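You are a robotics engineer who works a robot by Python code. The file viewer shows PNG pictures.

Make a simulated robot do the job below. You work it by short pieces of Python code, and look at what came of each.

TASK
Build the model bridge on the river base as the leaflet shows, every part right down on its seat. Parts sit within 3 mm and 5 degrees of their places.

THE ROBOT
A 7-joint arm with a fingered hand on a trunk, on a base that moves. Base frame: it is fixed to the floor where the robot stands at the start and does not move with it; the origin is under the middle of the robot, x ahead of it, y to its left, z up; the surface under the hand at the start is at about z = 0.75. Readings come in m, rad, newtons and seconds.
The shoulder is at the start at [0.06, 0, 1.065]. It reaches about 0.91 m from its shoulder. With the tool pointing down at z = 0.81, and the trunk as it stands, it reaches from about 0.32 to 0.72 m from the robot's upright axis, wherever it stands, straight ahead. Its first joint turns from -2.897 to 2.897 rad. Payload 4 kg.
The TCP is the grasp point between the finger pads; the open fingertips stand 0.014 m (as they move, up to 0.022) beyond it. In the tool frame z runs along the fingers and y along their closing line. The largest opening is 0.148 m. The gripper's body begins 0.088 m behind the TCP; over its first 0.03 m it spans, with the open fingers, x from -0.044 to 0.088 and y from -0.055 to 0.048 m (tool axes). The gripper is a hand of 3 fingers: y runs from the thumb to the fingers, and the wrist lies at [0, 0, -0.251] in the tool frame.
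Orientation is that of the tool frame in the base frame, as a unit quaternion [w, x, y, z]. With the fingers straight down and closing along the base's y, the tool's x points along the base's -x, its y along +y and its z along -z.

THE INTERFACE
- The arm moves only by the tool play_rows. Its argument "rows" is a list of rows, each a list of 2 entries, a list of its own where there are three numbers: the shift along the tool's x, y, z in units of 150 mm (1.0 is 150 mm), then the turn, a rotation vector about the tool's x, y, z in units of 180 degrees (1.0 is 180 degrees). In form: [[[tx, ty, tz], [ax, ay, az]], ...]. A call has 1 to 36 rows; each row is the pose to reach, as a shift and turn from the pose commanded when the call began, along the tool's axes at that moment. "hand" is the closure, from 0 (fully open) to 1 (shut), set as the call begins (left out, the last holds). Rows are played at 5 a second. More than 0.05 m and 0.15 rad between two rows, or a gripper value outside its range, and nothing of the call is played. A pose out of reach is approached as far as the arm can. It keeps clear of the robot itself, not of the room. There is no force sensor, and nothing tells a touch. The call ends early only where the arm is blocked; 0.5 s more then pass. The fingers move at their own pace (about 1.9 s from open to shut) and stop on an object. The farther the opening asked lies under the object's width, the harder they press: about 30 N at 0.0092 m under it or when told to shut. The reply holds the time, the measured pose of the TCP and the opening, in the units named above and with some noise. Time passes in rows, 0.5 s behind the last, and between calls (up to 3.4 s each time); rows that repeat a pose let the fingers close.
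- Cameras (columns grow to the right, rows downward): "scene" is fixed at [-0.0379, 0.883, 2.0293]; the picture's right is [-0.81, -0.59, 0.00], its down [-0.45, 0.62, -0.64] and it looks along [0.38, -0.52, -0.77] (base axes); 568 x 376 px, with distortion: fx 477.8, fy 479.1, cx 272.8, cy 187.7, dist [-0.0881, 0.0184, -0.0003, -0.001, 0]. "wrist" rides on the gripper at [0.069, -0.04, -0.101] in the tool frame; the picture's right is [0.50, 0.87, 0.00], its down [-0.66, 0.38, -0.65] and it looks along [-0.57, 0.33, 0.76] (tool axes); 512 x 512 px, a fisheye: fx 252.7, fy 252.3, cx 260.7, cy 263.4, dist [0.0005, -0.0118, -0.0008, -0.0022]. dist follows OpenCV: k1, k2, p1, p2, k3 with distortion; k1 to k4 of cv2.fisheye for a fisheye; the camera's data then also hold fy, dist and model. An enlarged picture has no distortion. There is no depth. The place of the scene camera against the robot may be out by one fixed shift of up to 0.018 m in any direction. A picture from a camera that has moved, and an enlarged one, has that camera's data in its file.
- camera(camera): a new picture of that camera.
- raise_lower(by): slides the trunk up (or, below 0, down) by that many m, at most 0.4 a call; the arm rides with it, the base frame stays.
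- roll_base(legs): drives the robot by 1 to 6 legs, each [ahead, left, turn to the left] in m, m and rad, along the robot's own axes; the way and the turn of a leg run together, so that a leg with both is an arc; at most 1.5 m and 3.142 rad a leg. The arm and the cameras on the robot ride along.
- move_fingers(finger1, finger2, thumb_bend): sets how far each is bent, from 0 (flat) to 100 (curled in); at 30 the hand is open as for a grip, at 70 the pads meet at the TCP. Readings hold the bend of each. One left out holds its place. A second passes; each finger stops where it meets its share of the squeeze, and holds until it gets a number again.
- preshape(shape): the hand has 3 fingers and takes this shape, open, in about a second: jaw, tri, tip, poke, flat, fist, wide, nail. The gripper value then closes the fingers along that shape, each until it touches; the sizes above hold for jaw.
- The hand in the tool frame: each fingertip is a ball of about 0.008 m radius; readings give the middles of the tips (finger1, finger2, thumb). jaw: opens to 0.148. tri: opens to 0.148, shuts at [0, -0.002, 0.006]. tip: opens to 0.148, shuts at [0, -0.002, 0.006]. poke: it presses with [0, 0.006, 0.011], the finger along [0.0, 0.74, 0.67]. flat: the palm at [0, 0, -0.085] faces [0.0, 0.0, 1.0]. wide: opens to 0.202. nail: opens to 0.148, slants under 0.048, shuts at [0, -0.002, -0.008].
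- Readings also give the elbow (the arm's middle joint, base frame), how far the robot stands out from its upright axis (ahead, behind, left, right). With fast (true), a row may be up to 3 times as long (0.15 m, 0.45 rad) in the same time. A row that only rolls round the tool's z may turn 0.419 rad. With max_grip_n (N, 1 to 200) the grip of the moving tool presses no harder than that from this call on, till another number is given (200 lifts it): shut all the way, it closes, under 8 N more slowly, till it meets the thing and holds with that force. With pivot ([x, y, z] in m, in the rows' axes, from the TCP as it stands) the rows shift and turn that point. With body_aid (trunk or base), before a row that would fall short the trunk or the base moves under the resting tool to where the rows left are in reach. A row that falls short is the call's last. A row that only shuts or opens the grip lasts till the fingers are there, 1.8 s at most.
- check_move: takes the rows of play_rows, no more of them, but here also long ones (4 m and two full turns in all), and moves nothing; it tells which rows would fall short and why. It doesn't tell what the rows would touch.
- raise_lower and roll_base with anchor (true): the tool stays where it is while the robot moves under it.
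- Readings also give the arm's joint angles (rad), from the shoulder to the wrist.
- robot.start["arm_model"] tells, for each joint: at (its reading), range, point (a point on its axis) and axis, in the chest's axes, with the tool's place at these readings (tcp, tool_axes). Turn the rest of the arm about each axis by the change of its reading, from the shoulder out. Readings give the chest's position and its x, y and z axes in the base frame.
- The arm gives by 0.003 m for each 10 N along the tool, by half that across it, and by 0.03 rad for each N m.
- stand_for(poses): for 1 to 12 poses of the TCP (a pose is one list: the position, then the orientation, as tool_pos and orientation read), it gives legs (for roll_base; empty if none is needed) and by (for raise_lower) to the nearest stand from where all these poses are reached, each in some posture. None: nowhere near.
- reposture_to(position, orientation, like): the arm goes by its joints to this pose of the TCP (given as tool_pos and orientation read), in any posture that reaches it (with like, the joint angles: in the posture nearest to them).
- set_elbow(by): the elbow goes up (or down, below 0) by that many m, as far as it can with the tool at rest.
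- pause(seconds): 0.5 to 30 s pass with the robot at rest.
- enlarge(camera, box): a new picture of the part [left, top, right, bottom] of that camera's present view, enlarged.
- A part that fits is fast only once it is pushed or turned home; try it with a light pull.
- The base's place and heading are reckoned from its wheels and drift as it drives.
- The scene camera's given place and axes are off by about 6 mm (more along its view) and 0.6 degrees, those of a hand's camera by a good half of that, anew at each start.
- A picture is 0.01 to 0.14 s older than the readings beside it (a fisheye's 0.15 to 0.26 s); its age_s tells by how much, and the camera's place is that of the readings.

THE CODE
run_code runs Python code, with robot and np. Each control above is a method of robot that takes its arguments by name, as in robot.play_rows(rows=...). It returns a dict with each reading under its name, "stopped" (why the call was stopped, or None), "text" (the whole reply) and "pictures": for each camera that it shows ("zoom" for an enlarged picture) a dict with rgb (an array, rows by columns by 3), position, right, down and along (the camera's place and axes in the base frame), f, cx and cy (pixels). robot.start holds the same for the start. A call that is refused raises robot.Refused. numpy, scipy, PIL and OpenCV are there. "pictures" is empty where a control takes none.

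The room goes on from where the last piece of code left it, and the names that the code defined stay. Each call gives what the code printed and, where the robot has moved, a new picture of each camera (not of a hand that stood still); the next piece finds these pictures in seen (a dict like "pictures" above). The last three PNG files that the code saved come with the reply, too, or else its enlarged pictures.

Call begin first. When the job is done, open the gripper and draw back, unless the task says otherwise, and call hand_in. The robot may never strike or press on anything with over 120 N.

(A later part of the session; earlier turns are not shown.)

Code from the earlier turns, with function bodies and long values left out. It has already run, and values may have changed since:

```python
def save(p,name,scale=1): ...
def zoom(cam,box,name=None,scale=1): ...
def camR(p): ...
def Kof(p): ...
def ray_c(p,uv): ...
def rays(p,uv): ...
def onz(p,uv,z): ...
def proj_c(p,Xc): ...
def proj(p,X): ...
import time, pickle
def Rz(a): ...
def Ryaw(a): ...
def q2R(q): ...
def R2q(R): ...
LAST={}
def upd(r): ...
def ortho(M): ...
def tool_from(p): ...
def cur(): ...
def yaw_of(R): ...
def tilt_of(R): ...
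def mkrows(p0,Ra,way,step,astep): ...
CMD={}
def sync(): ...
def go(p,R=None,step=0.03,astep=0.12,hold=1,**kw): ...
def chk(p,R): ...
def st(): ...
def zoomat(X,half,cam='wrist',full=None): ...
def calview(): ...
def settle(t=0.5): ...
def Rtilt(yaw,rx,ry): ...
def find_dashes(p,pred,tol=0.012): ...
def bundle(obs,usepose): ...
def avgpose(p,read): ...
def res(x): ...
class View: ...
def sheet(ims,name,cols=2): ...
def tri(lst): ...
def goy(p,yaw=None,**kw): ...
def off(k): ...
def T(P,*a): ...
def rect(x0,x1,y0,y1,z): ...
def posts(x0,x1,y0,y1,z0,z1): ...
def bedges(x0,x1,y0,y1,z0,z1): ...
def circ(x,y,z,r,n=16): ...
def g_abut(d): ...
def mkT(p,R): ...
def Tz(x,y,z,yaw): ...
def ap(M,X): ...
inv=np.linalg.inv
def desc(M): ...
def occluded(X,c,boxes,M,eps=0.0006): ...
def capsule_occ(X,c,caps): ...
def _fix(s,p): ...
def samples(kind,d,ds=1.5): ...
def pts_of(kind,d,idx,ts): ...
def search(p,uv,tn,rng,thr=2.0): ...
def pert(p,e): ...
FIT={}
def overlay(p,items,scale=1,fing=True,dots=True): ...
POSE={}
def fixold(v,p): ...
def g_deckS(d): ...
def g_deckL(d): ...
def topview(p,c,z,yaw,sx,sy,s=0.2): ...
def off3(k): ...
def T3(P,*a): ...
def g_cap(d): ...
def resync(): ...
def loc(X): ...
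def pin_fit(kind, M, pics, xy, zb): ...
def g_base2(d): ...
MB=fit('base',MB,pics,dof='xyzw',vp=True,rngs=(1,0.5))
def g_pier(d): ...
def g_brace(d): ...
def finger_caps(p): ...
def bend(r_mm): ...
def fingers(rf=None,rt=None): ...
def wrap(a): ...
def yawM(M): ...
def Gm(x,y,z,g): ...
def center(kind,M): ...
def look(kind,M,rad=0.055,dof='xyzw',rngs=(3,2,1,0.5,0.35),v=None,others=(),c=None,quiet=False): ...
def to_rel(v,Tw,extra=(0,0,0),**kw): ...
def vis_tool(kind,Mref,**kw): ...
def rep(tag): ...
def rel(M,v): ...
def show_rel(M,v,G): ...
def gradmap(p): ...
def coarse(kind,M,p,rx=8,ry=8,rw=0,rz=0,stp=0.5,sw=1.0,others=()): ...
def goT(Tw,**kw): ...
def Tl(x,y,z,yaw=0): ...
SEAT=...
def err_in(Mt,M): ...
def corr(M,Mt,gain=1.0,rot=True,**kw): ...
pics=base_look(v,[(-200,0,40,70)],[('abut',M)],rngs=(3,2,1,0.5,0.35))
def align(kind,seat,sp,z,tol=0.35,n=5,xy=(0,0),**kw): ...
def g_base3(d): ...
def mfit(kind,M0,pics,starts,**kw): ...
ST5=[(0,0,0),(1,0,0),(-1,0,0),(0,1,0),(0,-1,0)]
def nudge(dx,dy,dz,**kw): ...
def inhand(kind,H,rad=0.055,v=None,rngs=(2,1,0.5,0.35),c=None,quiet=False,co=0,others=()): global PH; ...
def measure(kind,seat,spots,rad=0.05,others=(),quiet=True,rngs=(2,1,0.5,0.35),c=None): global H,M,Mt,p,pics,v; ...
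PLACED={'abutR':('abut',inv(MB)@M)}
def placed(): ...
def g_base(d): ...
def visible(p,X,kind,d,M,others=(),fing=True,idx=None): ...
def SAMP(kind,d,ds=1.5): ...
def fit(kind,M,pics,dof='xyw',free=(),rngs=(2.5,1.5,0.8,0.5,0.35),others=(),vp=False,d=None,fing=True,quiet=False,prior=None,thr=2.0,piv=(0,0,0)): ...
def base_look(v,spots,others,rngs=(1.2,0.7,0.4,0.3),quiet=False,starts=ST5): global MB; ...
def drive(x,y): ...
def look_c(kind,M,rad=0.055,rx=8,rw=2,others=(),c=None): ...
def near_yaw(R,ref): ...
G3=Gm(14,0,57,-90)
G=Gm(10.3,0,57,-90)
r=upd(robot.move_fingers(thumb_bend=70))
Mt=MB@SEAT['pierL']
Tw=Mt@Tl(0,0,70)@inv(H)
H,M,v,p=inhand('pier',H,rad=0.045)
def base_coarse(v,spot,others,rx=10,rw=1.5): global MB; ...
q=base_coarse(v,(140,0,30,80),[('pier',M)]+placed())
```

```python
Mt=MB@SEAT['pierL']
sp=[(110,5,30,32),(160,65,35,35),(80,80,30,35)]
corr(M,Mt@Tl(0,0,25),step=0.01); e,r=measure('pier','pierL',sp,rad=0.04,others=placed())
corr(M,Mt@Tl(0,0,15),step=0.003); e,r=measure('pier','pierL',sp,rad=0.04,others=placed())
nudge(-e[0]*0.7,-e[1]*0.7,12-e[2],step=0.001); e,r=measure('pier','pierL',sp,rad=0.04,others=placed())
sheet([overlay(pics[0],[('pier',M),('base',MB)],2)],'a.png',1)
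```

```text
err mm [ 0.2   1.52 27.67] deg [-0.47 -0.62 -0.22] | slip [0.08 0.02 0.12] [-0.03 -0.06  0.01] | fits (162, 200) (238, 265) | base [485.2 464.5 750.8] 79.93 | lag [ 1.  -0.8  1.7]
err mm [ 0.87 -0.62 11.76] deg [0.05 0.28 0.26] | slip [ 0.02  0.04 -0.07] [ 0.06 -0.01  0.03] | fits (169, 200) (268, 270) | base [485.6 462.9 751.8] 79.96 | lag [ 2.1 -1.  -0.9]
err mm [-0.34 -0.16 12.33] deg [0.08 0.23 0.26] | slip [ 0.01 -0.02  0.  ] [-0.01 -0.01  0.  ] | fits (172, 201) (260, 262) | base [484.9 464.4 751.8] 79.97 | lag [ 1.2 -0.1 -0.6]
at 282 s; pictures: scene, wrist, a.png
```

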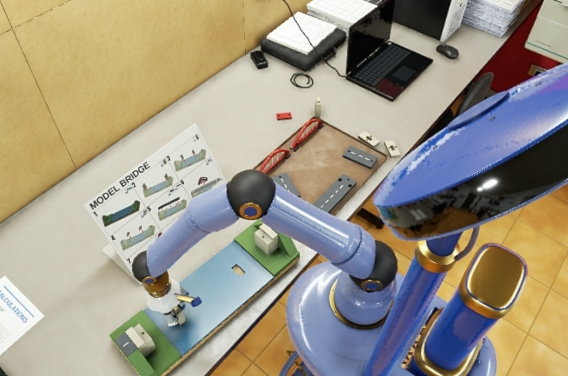

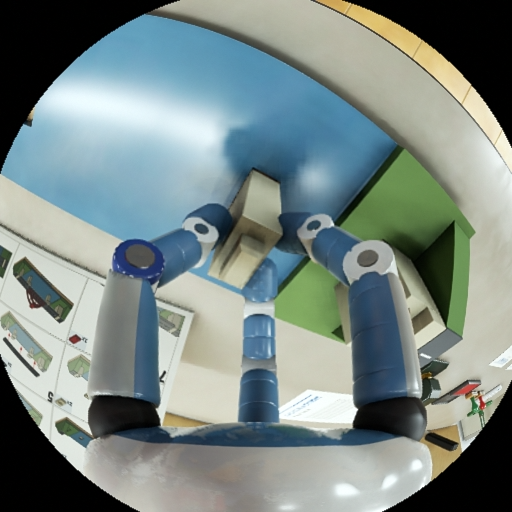

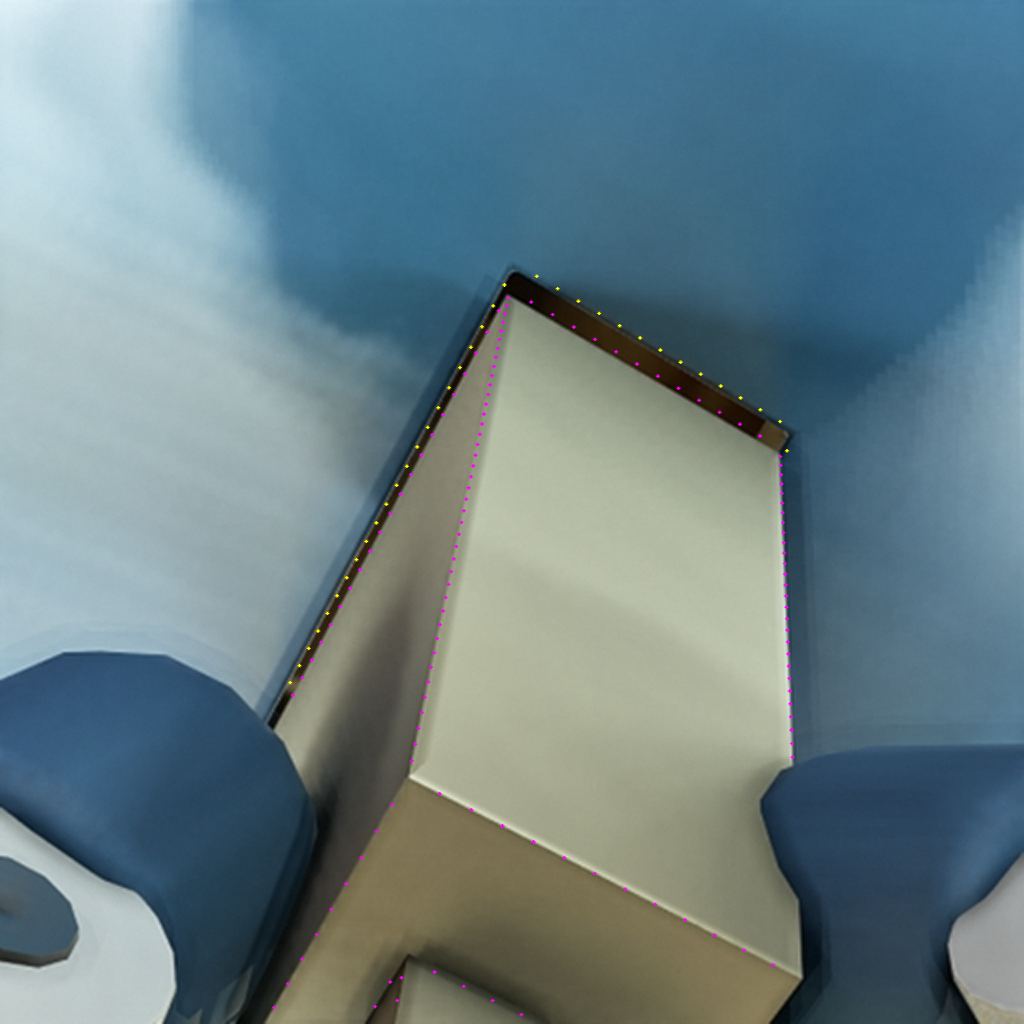

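```python
kw=dict(rad=0.04,others=placed())
nudge(0.15,0.1,-3.5,step=0.001); e,r=measure('pier','pierL',sp,**kw)
if e[2]<9.5:
    nudge(0,0,-4.5,step=0.0015); e,r=measure('pier','pierL',sp,**kw)
    if e[2]<6:
        nudge(0,0,-e[2]-0.5,step=0.0015); e,r=measure('pier','pierL',sp,**kw)
sheet([overlay(pics[0],[('pier',M),('base',MB)],2)],'a.png',1)
```

```text
err mm [1.44 1.11 6.41] deg [0.03 0.47 0.3 ] | slip [ 0.04 -0.03 -0.  ] [-0.02 -0.04  0.01] | fits (174, 200) (249, 250) | base [485.3 462.  754.9] 79.94 | lag [ 0.6 -0.9  0.6]
err mm [ 1.82 -0.34  3.58] deg [-0.42 -0.21  0.14] | slip [ 0.59 -0.64 -0.25] [-0.38 -0.55 -0.14] | fits (149, 176) (268, 268) | base [484.7 463.4 753.4] 79.95 | lag [0.8 0.2 0.8]
err mm [ 2.   -0.81 -0.68] deg [-0.76 -0.08 -0.21] | slip [-0.18 -0.57 -0.23] [-0.41  0.24 -0.34] | fits (125, 156) (267, 275) | base [485.2 463.6 753.6] 79.93 | lag [1.3 0.9 0.7]
at 287 s; pictures: scene, wrist, a.png
```

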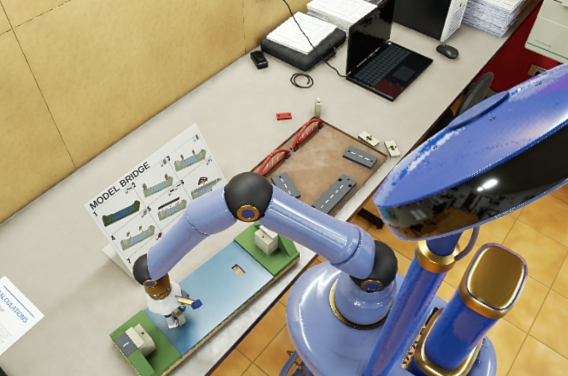

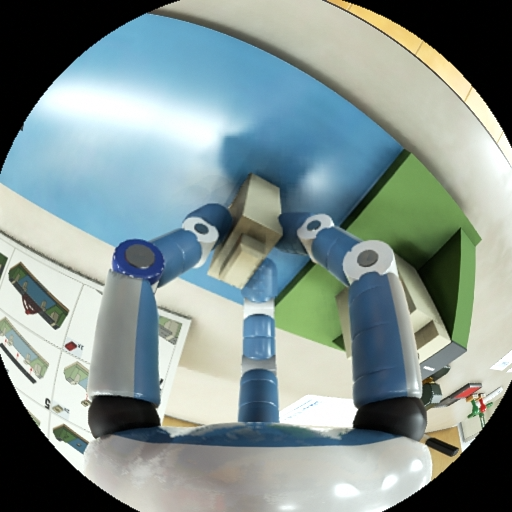

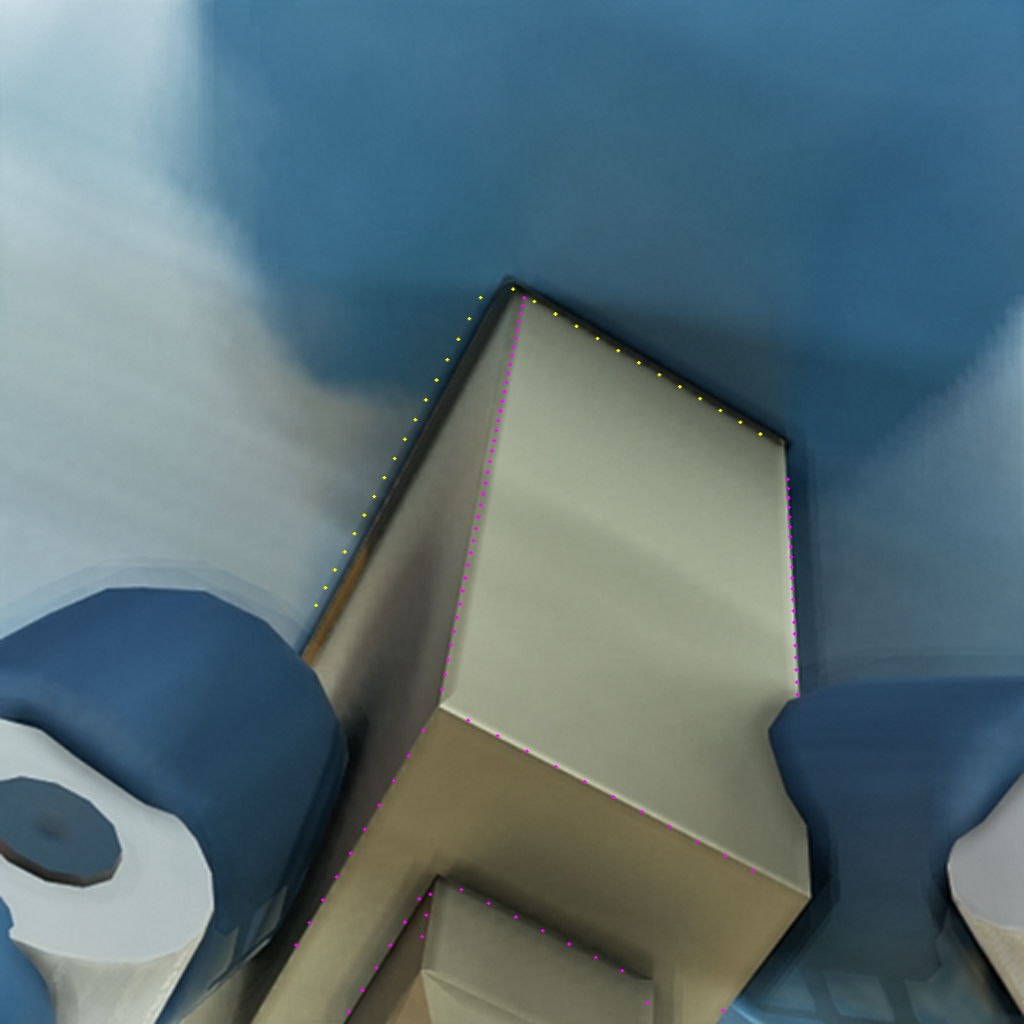

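```python
_vis2=visible
def visible(p,X,kind,d,M,others=(),fing=True,idx=None):
    v=_vis2(p,X,kind,d,M,others,fing,idx)
    if 'dist' in p and len(p['dist'])==4:
        uv=proj(p,X); v&=(np.linalg.norm(uv-[260.7,263.4],axis=1)<255)&(uv[:,1]<390)
    return v
ZB=0.7513
def base_look(v,spots,others,rngs=(1.0,0.6,0.4,0.3),quiet=False,starts=ST5):
    global MB
    pics=[v.zoom(ap(MB,np.array(s[:3])/1000),rad=s[3]/1000) for s in spots]
    M0=Tz(*MB[:3,3],yawM(MB)); pv=np.array(spots[0][:3])/1000; M0[:3,3]+=ap(MB,pv)-ap(M0,pv); M0[2,3]=ZB
    M0=fit('base',M0,[v.full],dof='xyzw',rngs=(3,2,1),others=others,piv=spots[0][:3],quiet=True)
    MB=mfit('base',M0,pics+[v.full],[(0,0,0),(0.6,0.6,0),(-0.6,-0.6,0)],dof='xyzuvw',prior=[10,10,10,0.15,0.15,10],rngs=rngs,others=others,piv=spots[0][:3])
    if not quiet: print('base',desc(MB),FIT['inl'],FIT['nvis'])
    return pics
sp=[(110,5,30,32),(160,65,35,35),(60,80,30,35),(150,-80,35,35)]
t0=time.time(); e,r=measure('pier','pierL',sp,**kw); print(time.time()-t0)
sheet([overlay(q,[('pier',M),('base',MB)]+placed(),1) for q in pics+[v.full]],'a.png',3)
```

```text
err mm [ 1.71 -1.02  0.83] deg [-0.73  0.28 -0.17] | slip [-0.02  0.01 -0.02] [ 0.02  0.03 -0.03] | fits (124, 155) (844, 1212) | base [484.9 464.  751.4] 79.87 | lag [1.3 0.9 0.7]
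8.994861602783203
at 287 s; pictures: scene, wrist, a.png
```

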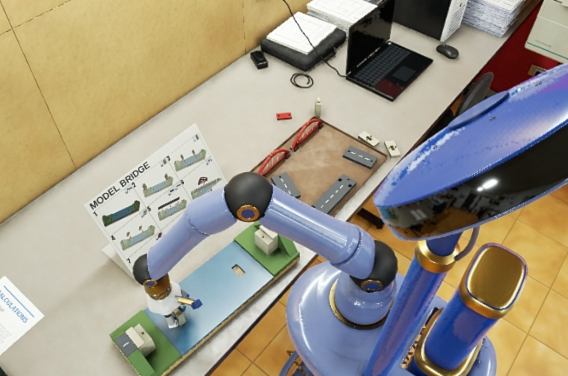

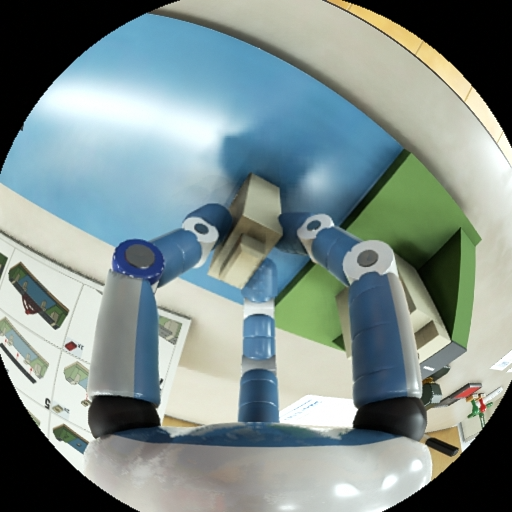

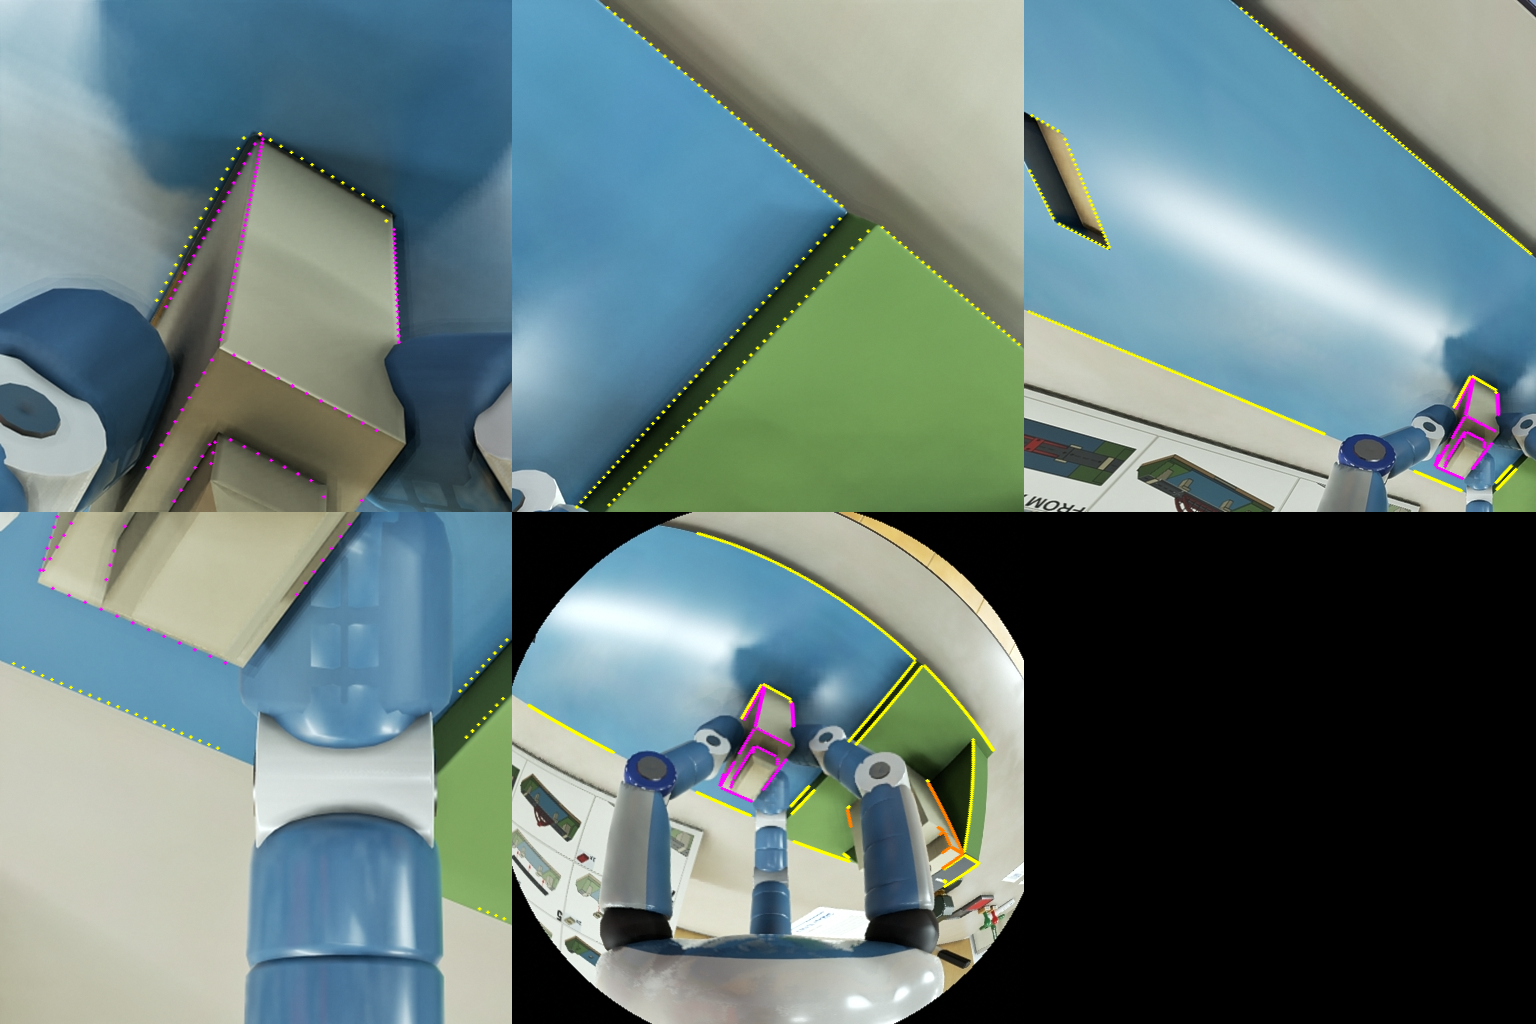

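```python
nudge(-0.3,0.6,-1.5,step=0.001); e,r=measure('pier','pierL',sp,**kw)
r=upd(robot.move_fingers(finger1=58,finger2=58,thumb_bend=52)); print(r['fingertips'],r['bend'])
nudge(0,0,2); 
H=inv(mkT(*cur()))@(Mt@Tl(1,0,0))
e,r=measure('pier','pierL',sp,rngs=(3,2,1,0.5,0.35),**kw)
print('tips in part frame',ap(inv(H),np.array(LAST['fingertips']))*1000)
sheet([overlay(p,[('pier',M),('base',MB)],1),zoom('scene',[150,285,210,340])],'a.png',2)
```

```text
err mm [ 1.94 -1.1   0.28] deg [-1.59 -0.29 -0.14] | slip [ 0.41 -1.03  0.25] [-0.79 -0.6   0.01] | fits (131, 163) (845, 1203) | base [484.6 464.6 751.1] 79.92 | lag [0.5 1.5 1.3]
[[0.0208, 0.0122, 0.0061], [-0.0216, 0.0119, 0.006], [0.0003, -0.034, 0.007]] [61.0, 62.0, 57.0]
err mm [0.99 0.39 0.66] deg [-0.11 -0.07 -0.08] | slip [-1.13  0.8   1.05] [-0.08 -0.02 -0.04] | fits (210, 215) (676, 986) | base [484.6 463.3 751.4] 79.94 | lag [ 1.  -0.   0.7]
tips in part frame [[ 24.9137  28.7953  50.6186]
 [ 24.0942 -26.7037  50.9617]
 [-31.6732   1.4357  54.5152]]
at 291 s; pictures: scene, wrist, a.png
```

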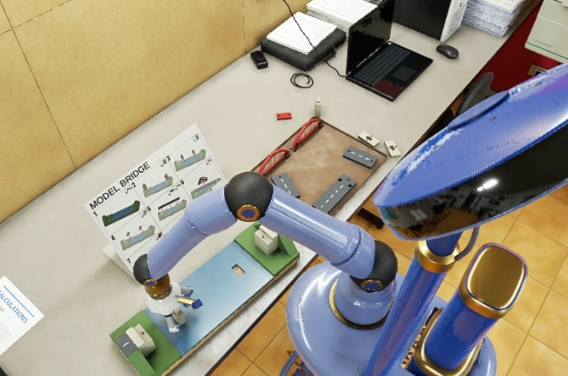

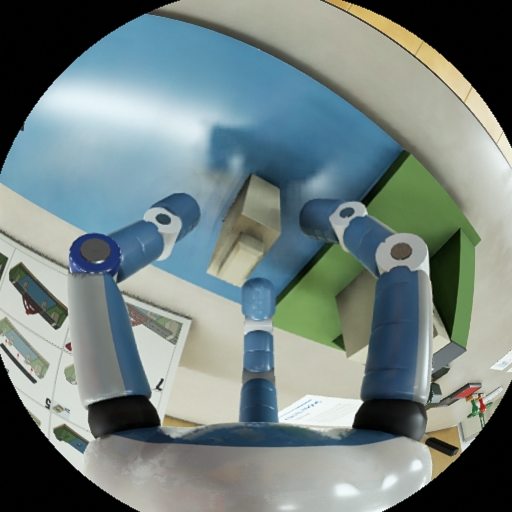

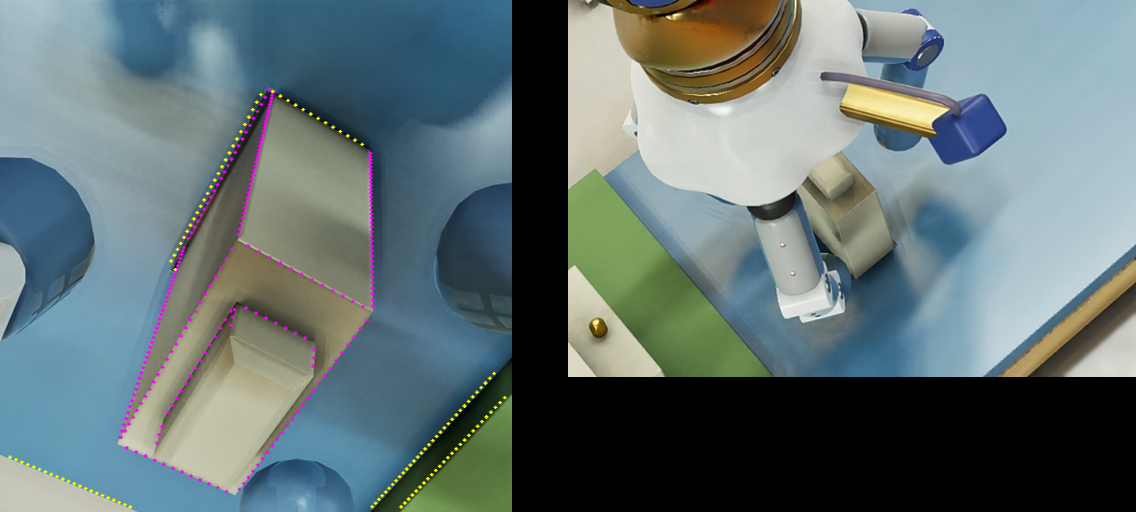

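```python
PLACED['pierL']=('pier',inv(MB)@M)
nudge(0,0,25,step=0.008); nudge(0,0,115,step=0.025)
goy((0.50,0.30,0.97),-45)
drive(0.06,-0.05); drive(0.10,-0.12)
fingers(15,40)
G3=Gm(14.5,0,57,-90); Tw=POSE['pier2']@G3
goy(Tw[:3,3]+[0,0,0.09],near_yaw(Tw[:3,:3],-60)); goy(CMD['p']+[0,0,-0.01])
M,v,p=look_c('pier',POSE['pier2'],0.05,12); st(); print(LAST['fingertips'])
to_rel(v,M@G3,(0,0,0.035),step=0.01)
M,v,p=look('pier',M,0.045); show_rel(M,v,G3)
sheet([overlay(p,[('pier',M)],1)],'a.png',1)
```

```text
robot [0.0627, -0.0427, -0.007] tool [ 0.5154 -0.051   0.9702] -45.022935026593636
robot [0.0959, -0.1202, -0.007] tool [ 0.552  -0.1265  0.9712] -44.78718760599218
tips mm [[19.9, 11.5, 6.5], [-19.3, 11.6, 7.0], [0.5, -40.3, 5.9]] [62.0, 62.0, 52.0]
pier (666.3 -391.8 749.4) yaw 37.18 lean(0.00 0.00) | pts 201/264 inl 162 med 0.030 sd [0.07 0.04 0.17 0.07] {}
tool [ 0.673  -0.3862  0.8853] yaw -52.92 tilt 0.35 err mm [-0.39  1.53 -1.2 ] rot [0.18 0.3  0.13] read [0.6729, -0.3879, 0.8851] q [0.445, 0.908, -0.04, 1.218, 0.035, 1.021, -1.141] w 0.0363 [66.0, 66.0, 52.0]
[[0.0136, 0.0083, 0.0062], [-0.0125, 0.0071, 0.006], [0.0005, -0.0403, 0.0059]]
step mm [  4.9    4.   -43.85] dyaw 0.06
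pier (665.9 -392.7 749.3) yaw 37.20 lean(0.00 0.00) | pts 239/264 inl 209 med 0.019 sd [0.05 0.04 0.12 0.05] {}
tool in part frame [14.67 -0.93 92.9 ] want [14.5  0.  57. ] rot err [ 0.25  0.17 -0.08]
at 309 s; pictures: scene, wrist, a.png
```

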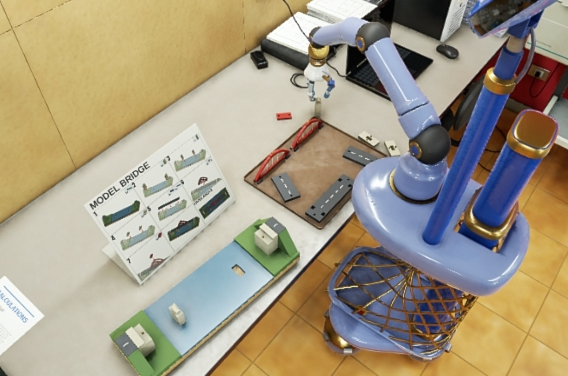

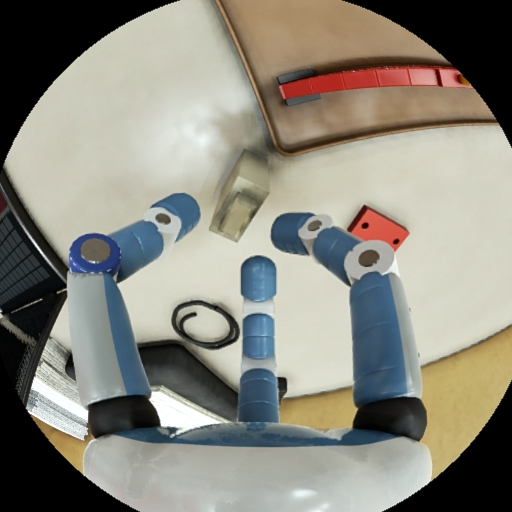

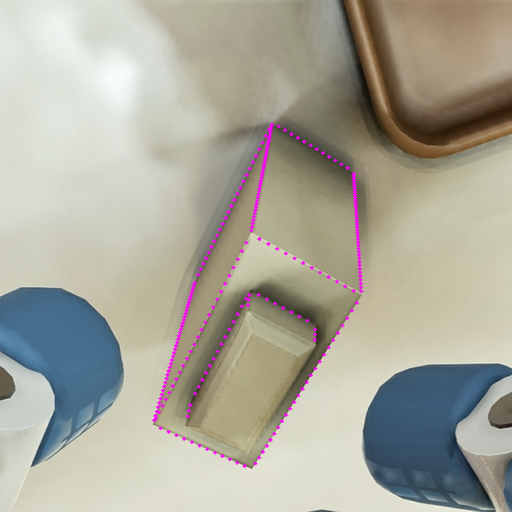

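```python
to_rel(v,M@G3,step=0.006)
M,v,p=look('pier',M,0.045); show_rel(M,v,G3)
to_rel(v,M@G,max_grip_n=8,step=0.002)
M,v,p=look('pier',M,0.045); show_rel(M,v,G)
r=upd(robot.move_fingers(thumb_bend=70)); settle(1.5); print(LAST['fingertips'],LAST['bend'])
H=inv(mkT(v.p,v.R))@M
H,M,v,p=inhand('pier',H,rad=0.045,co=6,rngs=(3,2,1,0.5,0.35)); show_rel(M,v,G)
goy(CMD['p']+[0,0,0.02],step=0.006)
H,M,v,p=inhand('pier',H,rad=0.045)
if M[2,3]>0.762:
    goy(CMD['p']+[0,0,0.125],step=0.02)
    goy((0.56,-0.10,0.965),-30)
    drive(0.04,0.0); drive(0.03,0.28)
    H,M,v,p=inhand('pier',H,rad=0.045,rngs=(3,2,1,0.5,0.35))
    Mt=MB@SEAT['pierR']; Tw=Mt@Tl(0,0,70)@inv(H)
    goy(Tw[:3,3]+[0,0,0.05],near_yaw(Tw[:3,:3],0)); goT(Tw)
    H,M,v,p=inhand('pier',H,rad=0.045)
    q=base_coarse(v,(-130,0,30,80),[('pier',M)]+placed())
    sheet([overlay(q,[('pier',M),('base',MB)]+placed(),2)],'a.png',1); print(err_in(MB@SEAT['pierR'],M))
```

```text
step mm [ -0.69   0.64 -35.9 ] dyaw 0.08
pier (665.6 -393.0 749.3) yaw 37.24 lean(0.00 0.00) | pts 253/264 inl 219 med 0.031 sd [0.06 0.04 0.09 0.05] {}
tool in part frame [13.78 -0.84 56.38] want [14.5  0.  57. ] rot err [ 0.26  0.2  -0.14]
step mm [-3.28 -1.44  0.62] dyaw 0.14
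pier (665.4 -391.7 749.9) yaw 37.26 lean(0.00 0.00) | pts 254/258 inl 212 med 0.041 sd [0.06 0.04 0.09 0.05] {}
tool in part frame [10.77  0.16 56.85] want [10.3  0.  57. ] rot err [ 0.24  0.16 -0.11]
[[0.013, 0.0078, 0.0068], [-0.0154, 0.0081, 0.0064], [0.0001, -0.0239, 0.0097]] [66.0, 65.0, 65.0]
pier (667.7 -390.3 750.0) yaw 36.41 lean(-0.15 -0.17) | pts 199/201 inl 164 med 0.050 sd [0.08 0.06 0.11 0.06 0.06 0.09] {}
  moved in hand mm [ 2.56 -0.15  0.17] deg [ 0.11 -0.23 -0.85]
tool in part frame [ 8.43  0.55 56.64] want [10.3  0.  57. ] rot err [0.13 0.39 0.75]
pier (668.3 -391.5 768.9) yaw 35.19 lean(-0.13 0.35) | pts 198/201 inl 158 med 0.063 sd [0.09 0.05 0.13 0.06 0.08 0.08] {}
  moved in hand mm [ 0.02 -0.99 -0.71] deg [-0.48  0.3  -1.2 ]
robot [0.0427, -0.0056, -0.01] tool [0.5073 0.015  0.9668] -30.512518446052596
robot [0.0286, 0.2881, -0.005] tool [0.4941 0.3096 0.9664] -30.3939600123697
pier (491.2 302.0 909.3) yaw 58.54 lean(-0.78 -0.23) | pts 198/202 inl 180 med 0.027 sd [0.08 0.04 0.11 0.04 0.07 0.07] {}
  moved in hand mm [0.08 0.33 0.42] deg [ 0.09 -0.37  0.88]
pier (465.2 354.0 841.7) yaw 79.98 lean(0.27 -0.16) | pts 196/201 inl 186 med 0.036 sd [0.08 0.04 0.12 0.04 0.07 0.08] {}
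  moved in hand mm [0.09 0.01 0.06] deg [ 0.   -0.12  0.16]
base (486.1 465.6 751.2) yaw 80.08 lean(0.19 0.01) | pts 413/414 inl 303 med 0.045 sd [0.02 0.02 0.06 0.02] {}
(array([-3.5509,  1.6376, 70.4496]), array([ 0.1136, -0.1498, -0.1035]))
at 330 s; pictures: scene, wrist, a.png
```

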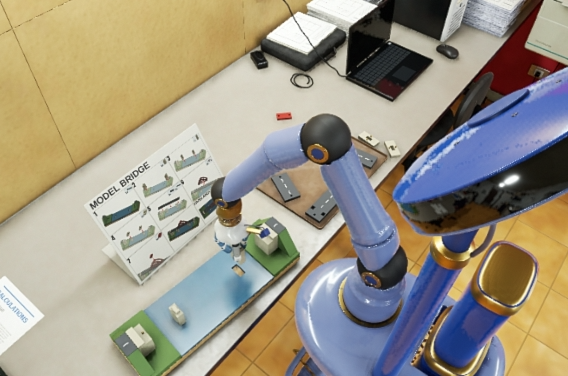

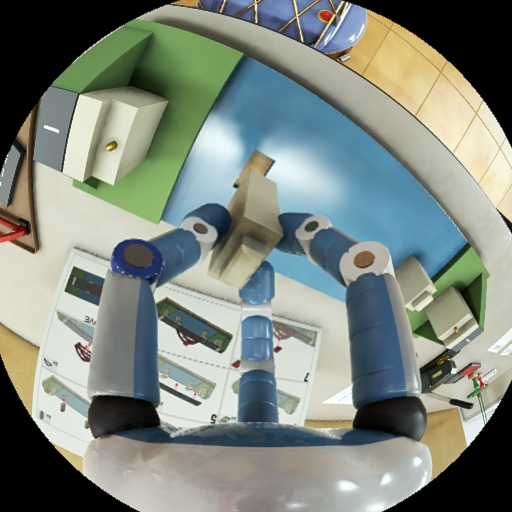

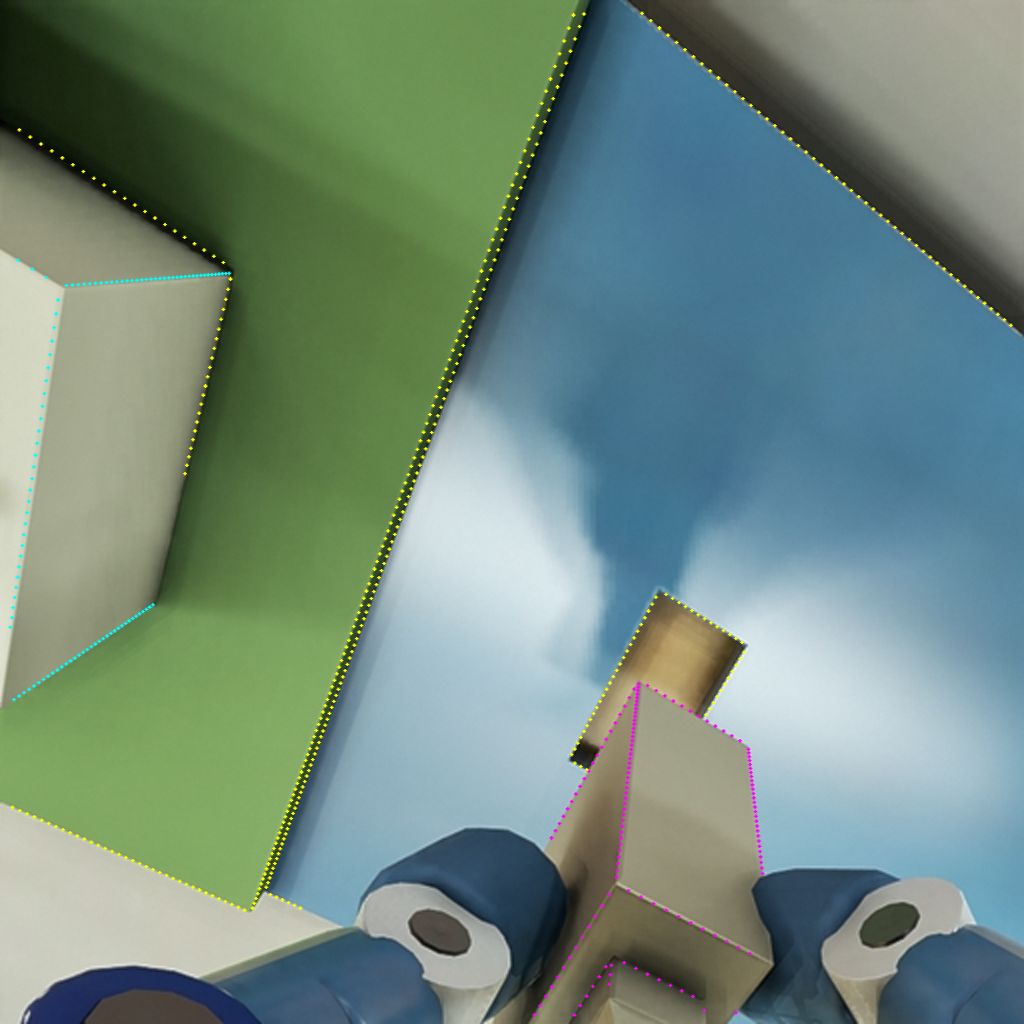

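```python
Mt=MB@SEAT['pierR']; kw=dict(rad=0.04,others=placed())
sp=[(-110,5,30,32),(-160,65,35,35),(-165,-75,35,35),(-60,-85,30,30)]
corr(M,Mt@Tl(0,0,27),step=0.008); e,r=measure('pier','pierR',sp,**kw)
Ml=fit('base',MB,[pics[0]],dof='xy',rngs=(1,0.5,0.3),others=[('pier',M)]); dl=(inv(MB)@Ml)[:3,3]*1000; print(dl)
sheet([overlay(pics[0],[('pier',M),('base',Ml)],2)],'a.png',1)
```

```text
err mm [ 0.34 -0.91 27.88] deg [ 0.31 -0.25 -0.11] | slip [-0.    0.11  0.03] [ 0.06 -0.04  0.05] | fits (175, 201) (683, 1362) | base [484.3 465.7 750.1] 80.15 | lag [-0.9 -0.8  0.2]
base (484.8 465.9 750.1) yaw 80.15 lean(0.08 0.14) | pts 45/45 inl 45 med 0.011 sd [0.04 0.02] {}
[ 0.292  -0.4314  0.0012]
at 332 s; pictures: scene, wrist, a.png
```

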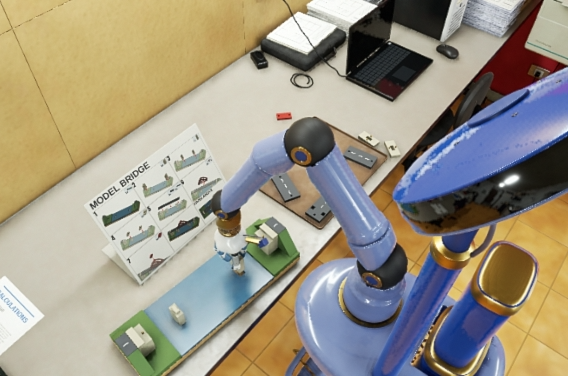

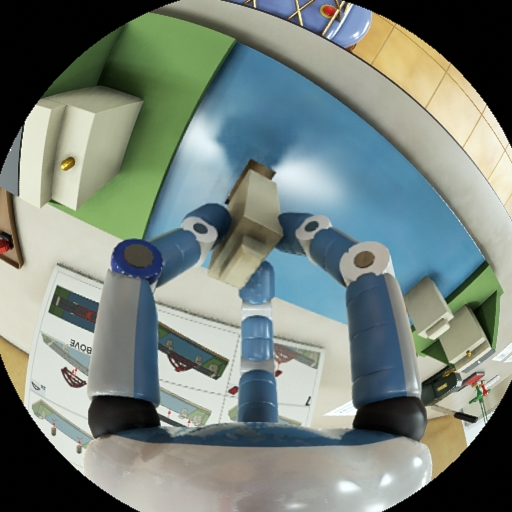

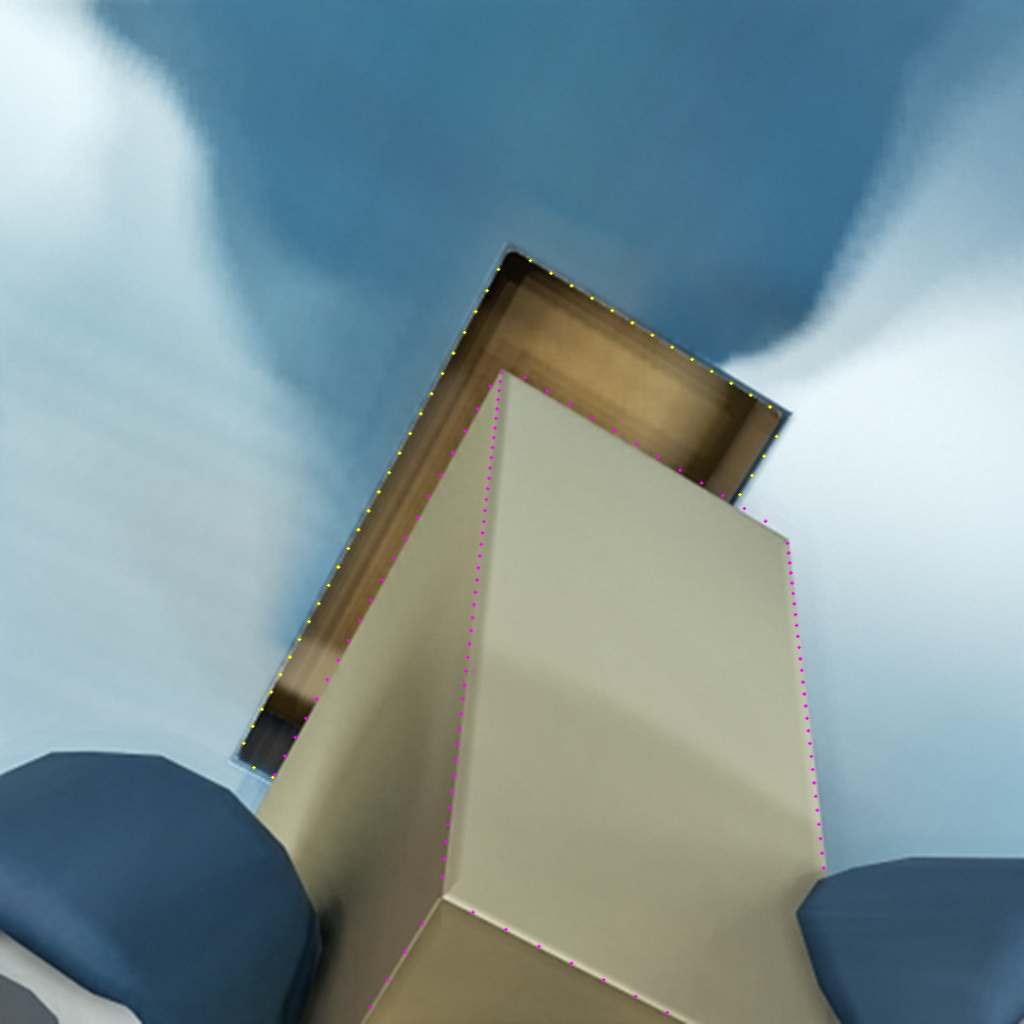

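```python
SEAT['pierR']=Tl(-109.75,-0.2,20.3)
Mt=MB@SEAT['pierR']; e,r=err_in(Mt,M)
nudge(-e[0]*0.8,-e[1]*0.8,16-e[2],step=0.003); e,r=measure('pier','pierR',sp,**kw)
nudge(-e[0]*0.7,-e[1]*0.7,11.8-e[2],step=0.001); e,r=measure('pier','pierR',sp,**kw)
sheet([overlay(pics[0],[('pier',M),('base',MB)],2)],'a.png',1)
```

```text
err mm [-0.29 -0.16 15.67] deg [ 0.21 -0.39 -0.06] | slip [ 0.04 -0.01 -0.07] [ 0.02 -0.02  0.05] | fits (172, 200) (721, 1412) | base [485.8 465.6 750.7] 80.12 | lag [ 0.5 -1.2  0.8]
err mm [-1.15  0.77 12.13] deg [ 0.12 -0.41  0.02] | slip [0.02 0.12 0.15] [ 0.05 -0.    0.03] | fits (168, 201) (744, 1374) | base [485.  466.4 750.9] 80.09 | lag [-1.1 -1.4  1.2]
at 335 s; pictures: scene, wrist, a.png
```

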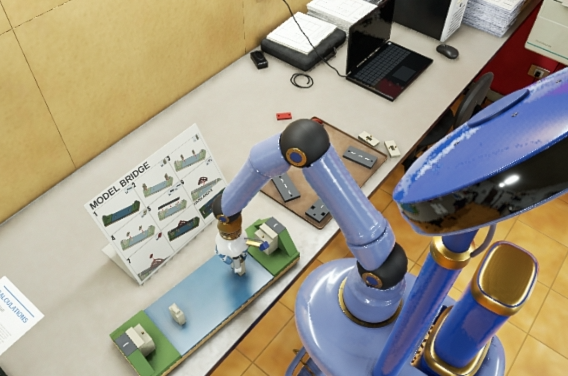

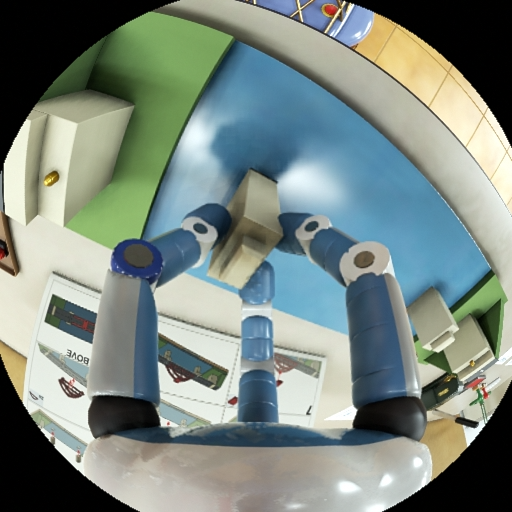

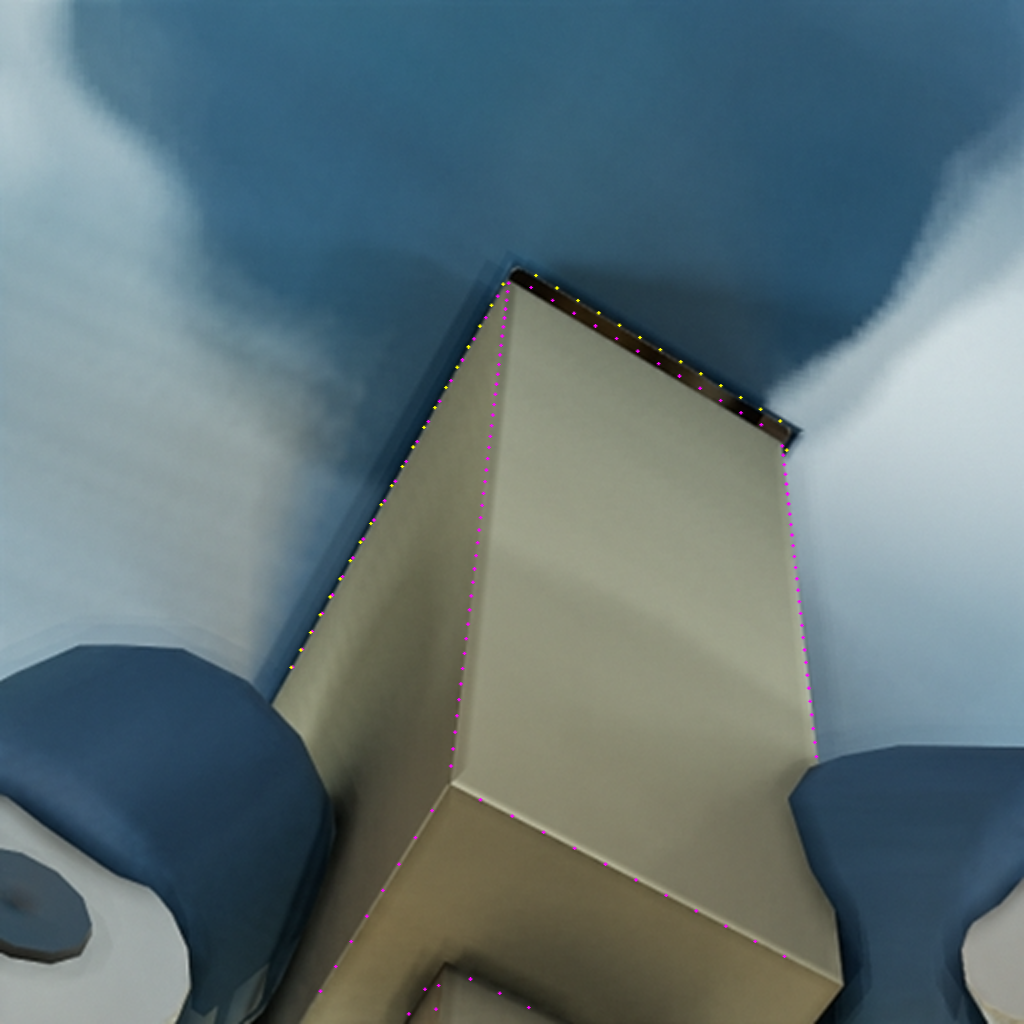

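```python
nudge(1.0,-0.5,-1.0,step=0.001); e,r=measure('pier','pierR',sp,**kw)
nudge(-e[0]*0.6,-e[1]*0.6,8.3-e[2],step=0.001); e,r=measure('pier','pierR',sp,**kw)
sheet([overlay(pics[0],[('pier',M),('base',MB)],2)],'a.png',1)
```

```text
err mm [-0.11  1.3  10.56] deg [ 0.22 -0.38 -0.02] | slip [ 0.02  0.01 -0.02] [ 0.02 -0.02  0.  ] | fits (172, 194) (654, 1318) | base [485.2 466.2 750.2] 80.09 | lag [-2.  -1.5 -0.2]
err mm [-0.34 -0.56  7.41] deg [ 0.35 -0.59  0.01] | slip [ 0.28 -0.12 -0.06] [-0.01 -0.28  0.02] | fits (160, 200) (637, 1296) | base [485.4 465.3 751. ] 80.07 | lag [-1.  -3.1 -0.4]
at 338 s; pictures: scene, wrist, a.png
```

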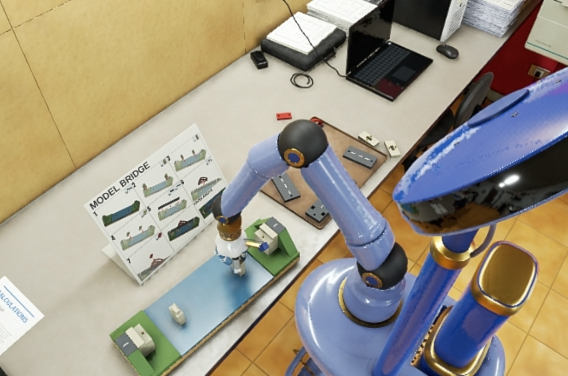

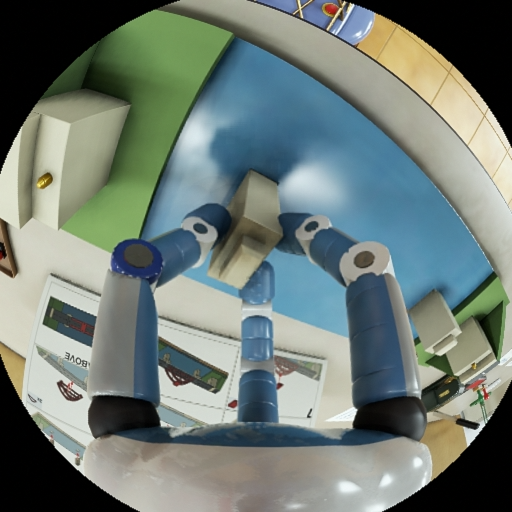

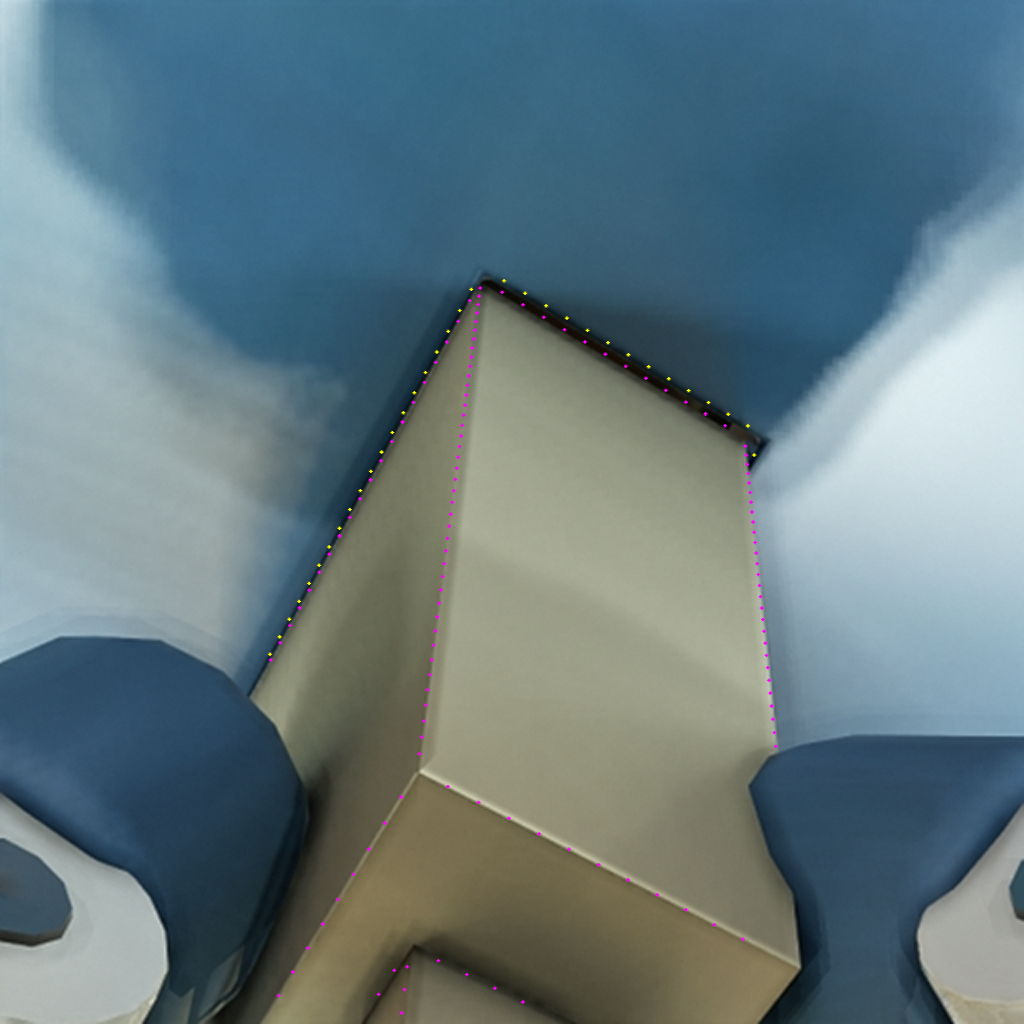

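```python
nudge(0.3,0.2,-4,step=0.0015); e,r=measure('pier','pierR',sp,**kw)
if e[2]<5:
    nudge(0,0,-e[2]-0.8,step=0.0015); e,r=measure('pier','pierR',sp,**kw)
if e[2]<1.3:
    r=upd(robot.move_fingers(finger1=59,finger2=59,thumb_bend=56)); settle(1); print(LAST['fingertips'])
    nudge(0,0,2); 
    H=inv(mkT(*cur()))@Mt
    e,r=measure('pier','pierR',sp,rngs=(3,2,1,0.5,0.35),**kw)
    print('tips in part frame',ap(inv(H),np.array(LAST['fingertips']))*1000)
sheet([overlay(p,[('pier',M),('base',MB)],1),zoom('scene',[205,235,275,295])],'a.png',2)
```

```text
err mm [ 1.04 -0.89  3.26] deg [ 0.03 -1.14 -0.06] | slip [ 0.68 -0.56 -0.31] [-0.28 -0.55 -0.06] | fits (149, 182) (653, 1300) | base [485.4 465.9 749.8] 80.15 | lag [-0.8 -2.1 -1.5]
err mm [ 1.46 -1.78 -0.14] deg [-1.01 -1.63 -0.05] | slip [ 0.59 -1.15 -0.07] [-1.03 -0.51  0.02] | fits (144, 179) (600, 1252) | base [484.9 465.5 751.4] 80.16 | lag [-1.7 -2.7  0.8]
[[0.0238, 0.0141, 0.0062], [-0.0245, 0.0139, 0.006], [0.0004, -0.0343, 0.0064]]
err mm [-0.29 -0.04  0.29] deg [-0.09 -0.17  0.23] | slip [ 0.41 -0.88  0.69] [-0.04 -0.2   0.15] | fits (192, 209) (667, 1305) | base [486.4 466.1 751.1] 80.11 | lag [-0.8 -1.3  0.2]
tips in part frame [[ 23.0305  25.171   52.3336]
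 [ 23.299  -23.1271  51.9064]
 [-25.141    1.3033  52.2669]]
at 345 s; pictures: scene, wrist, a.png
```

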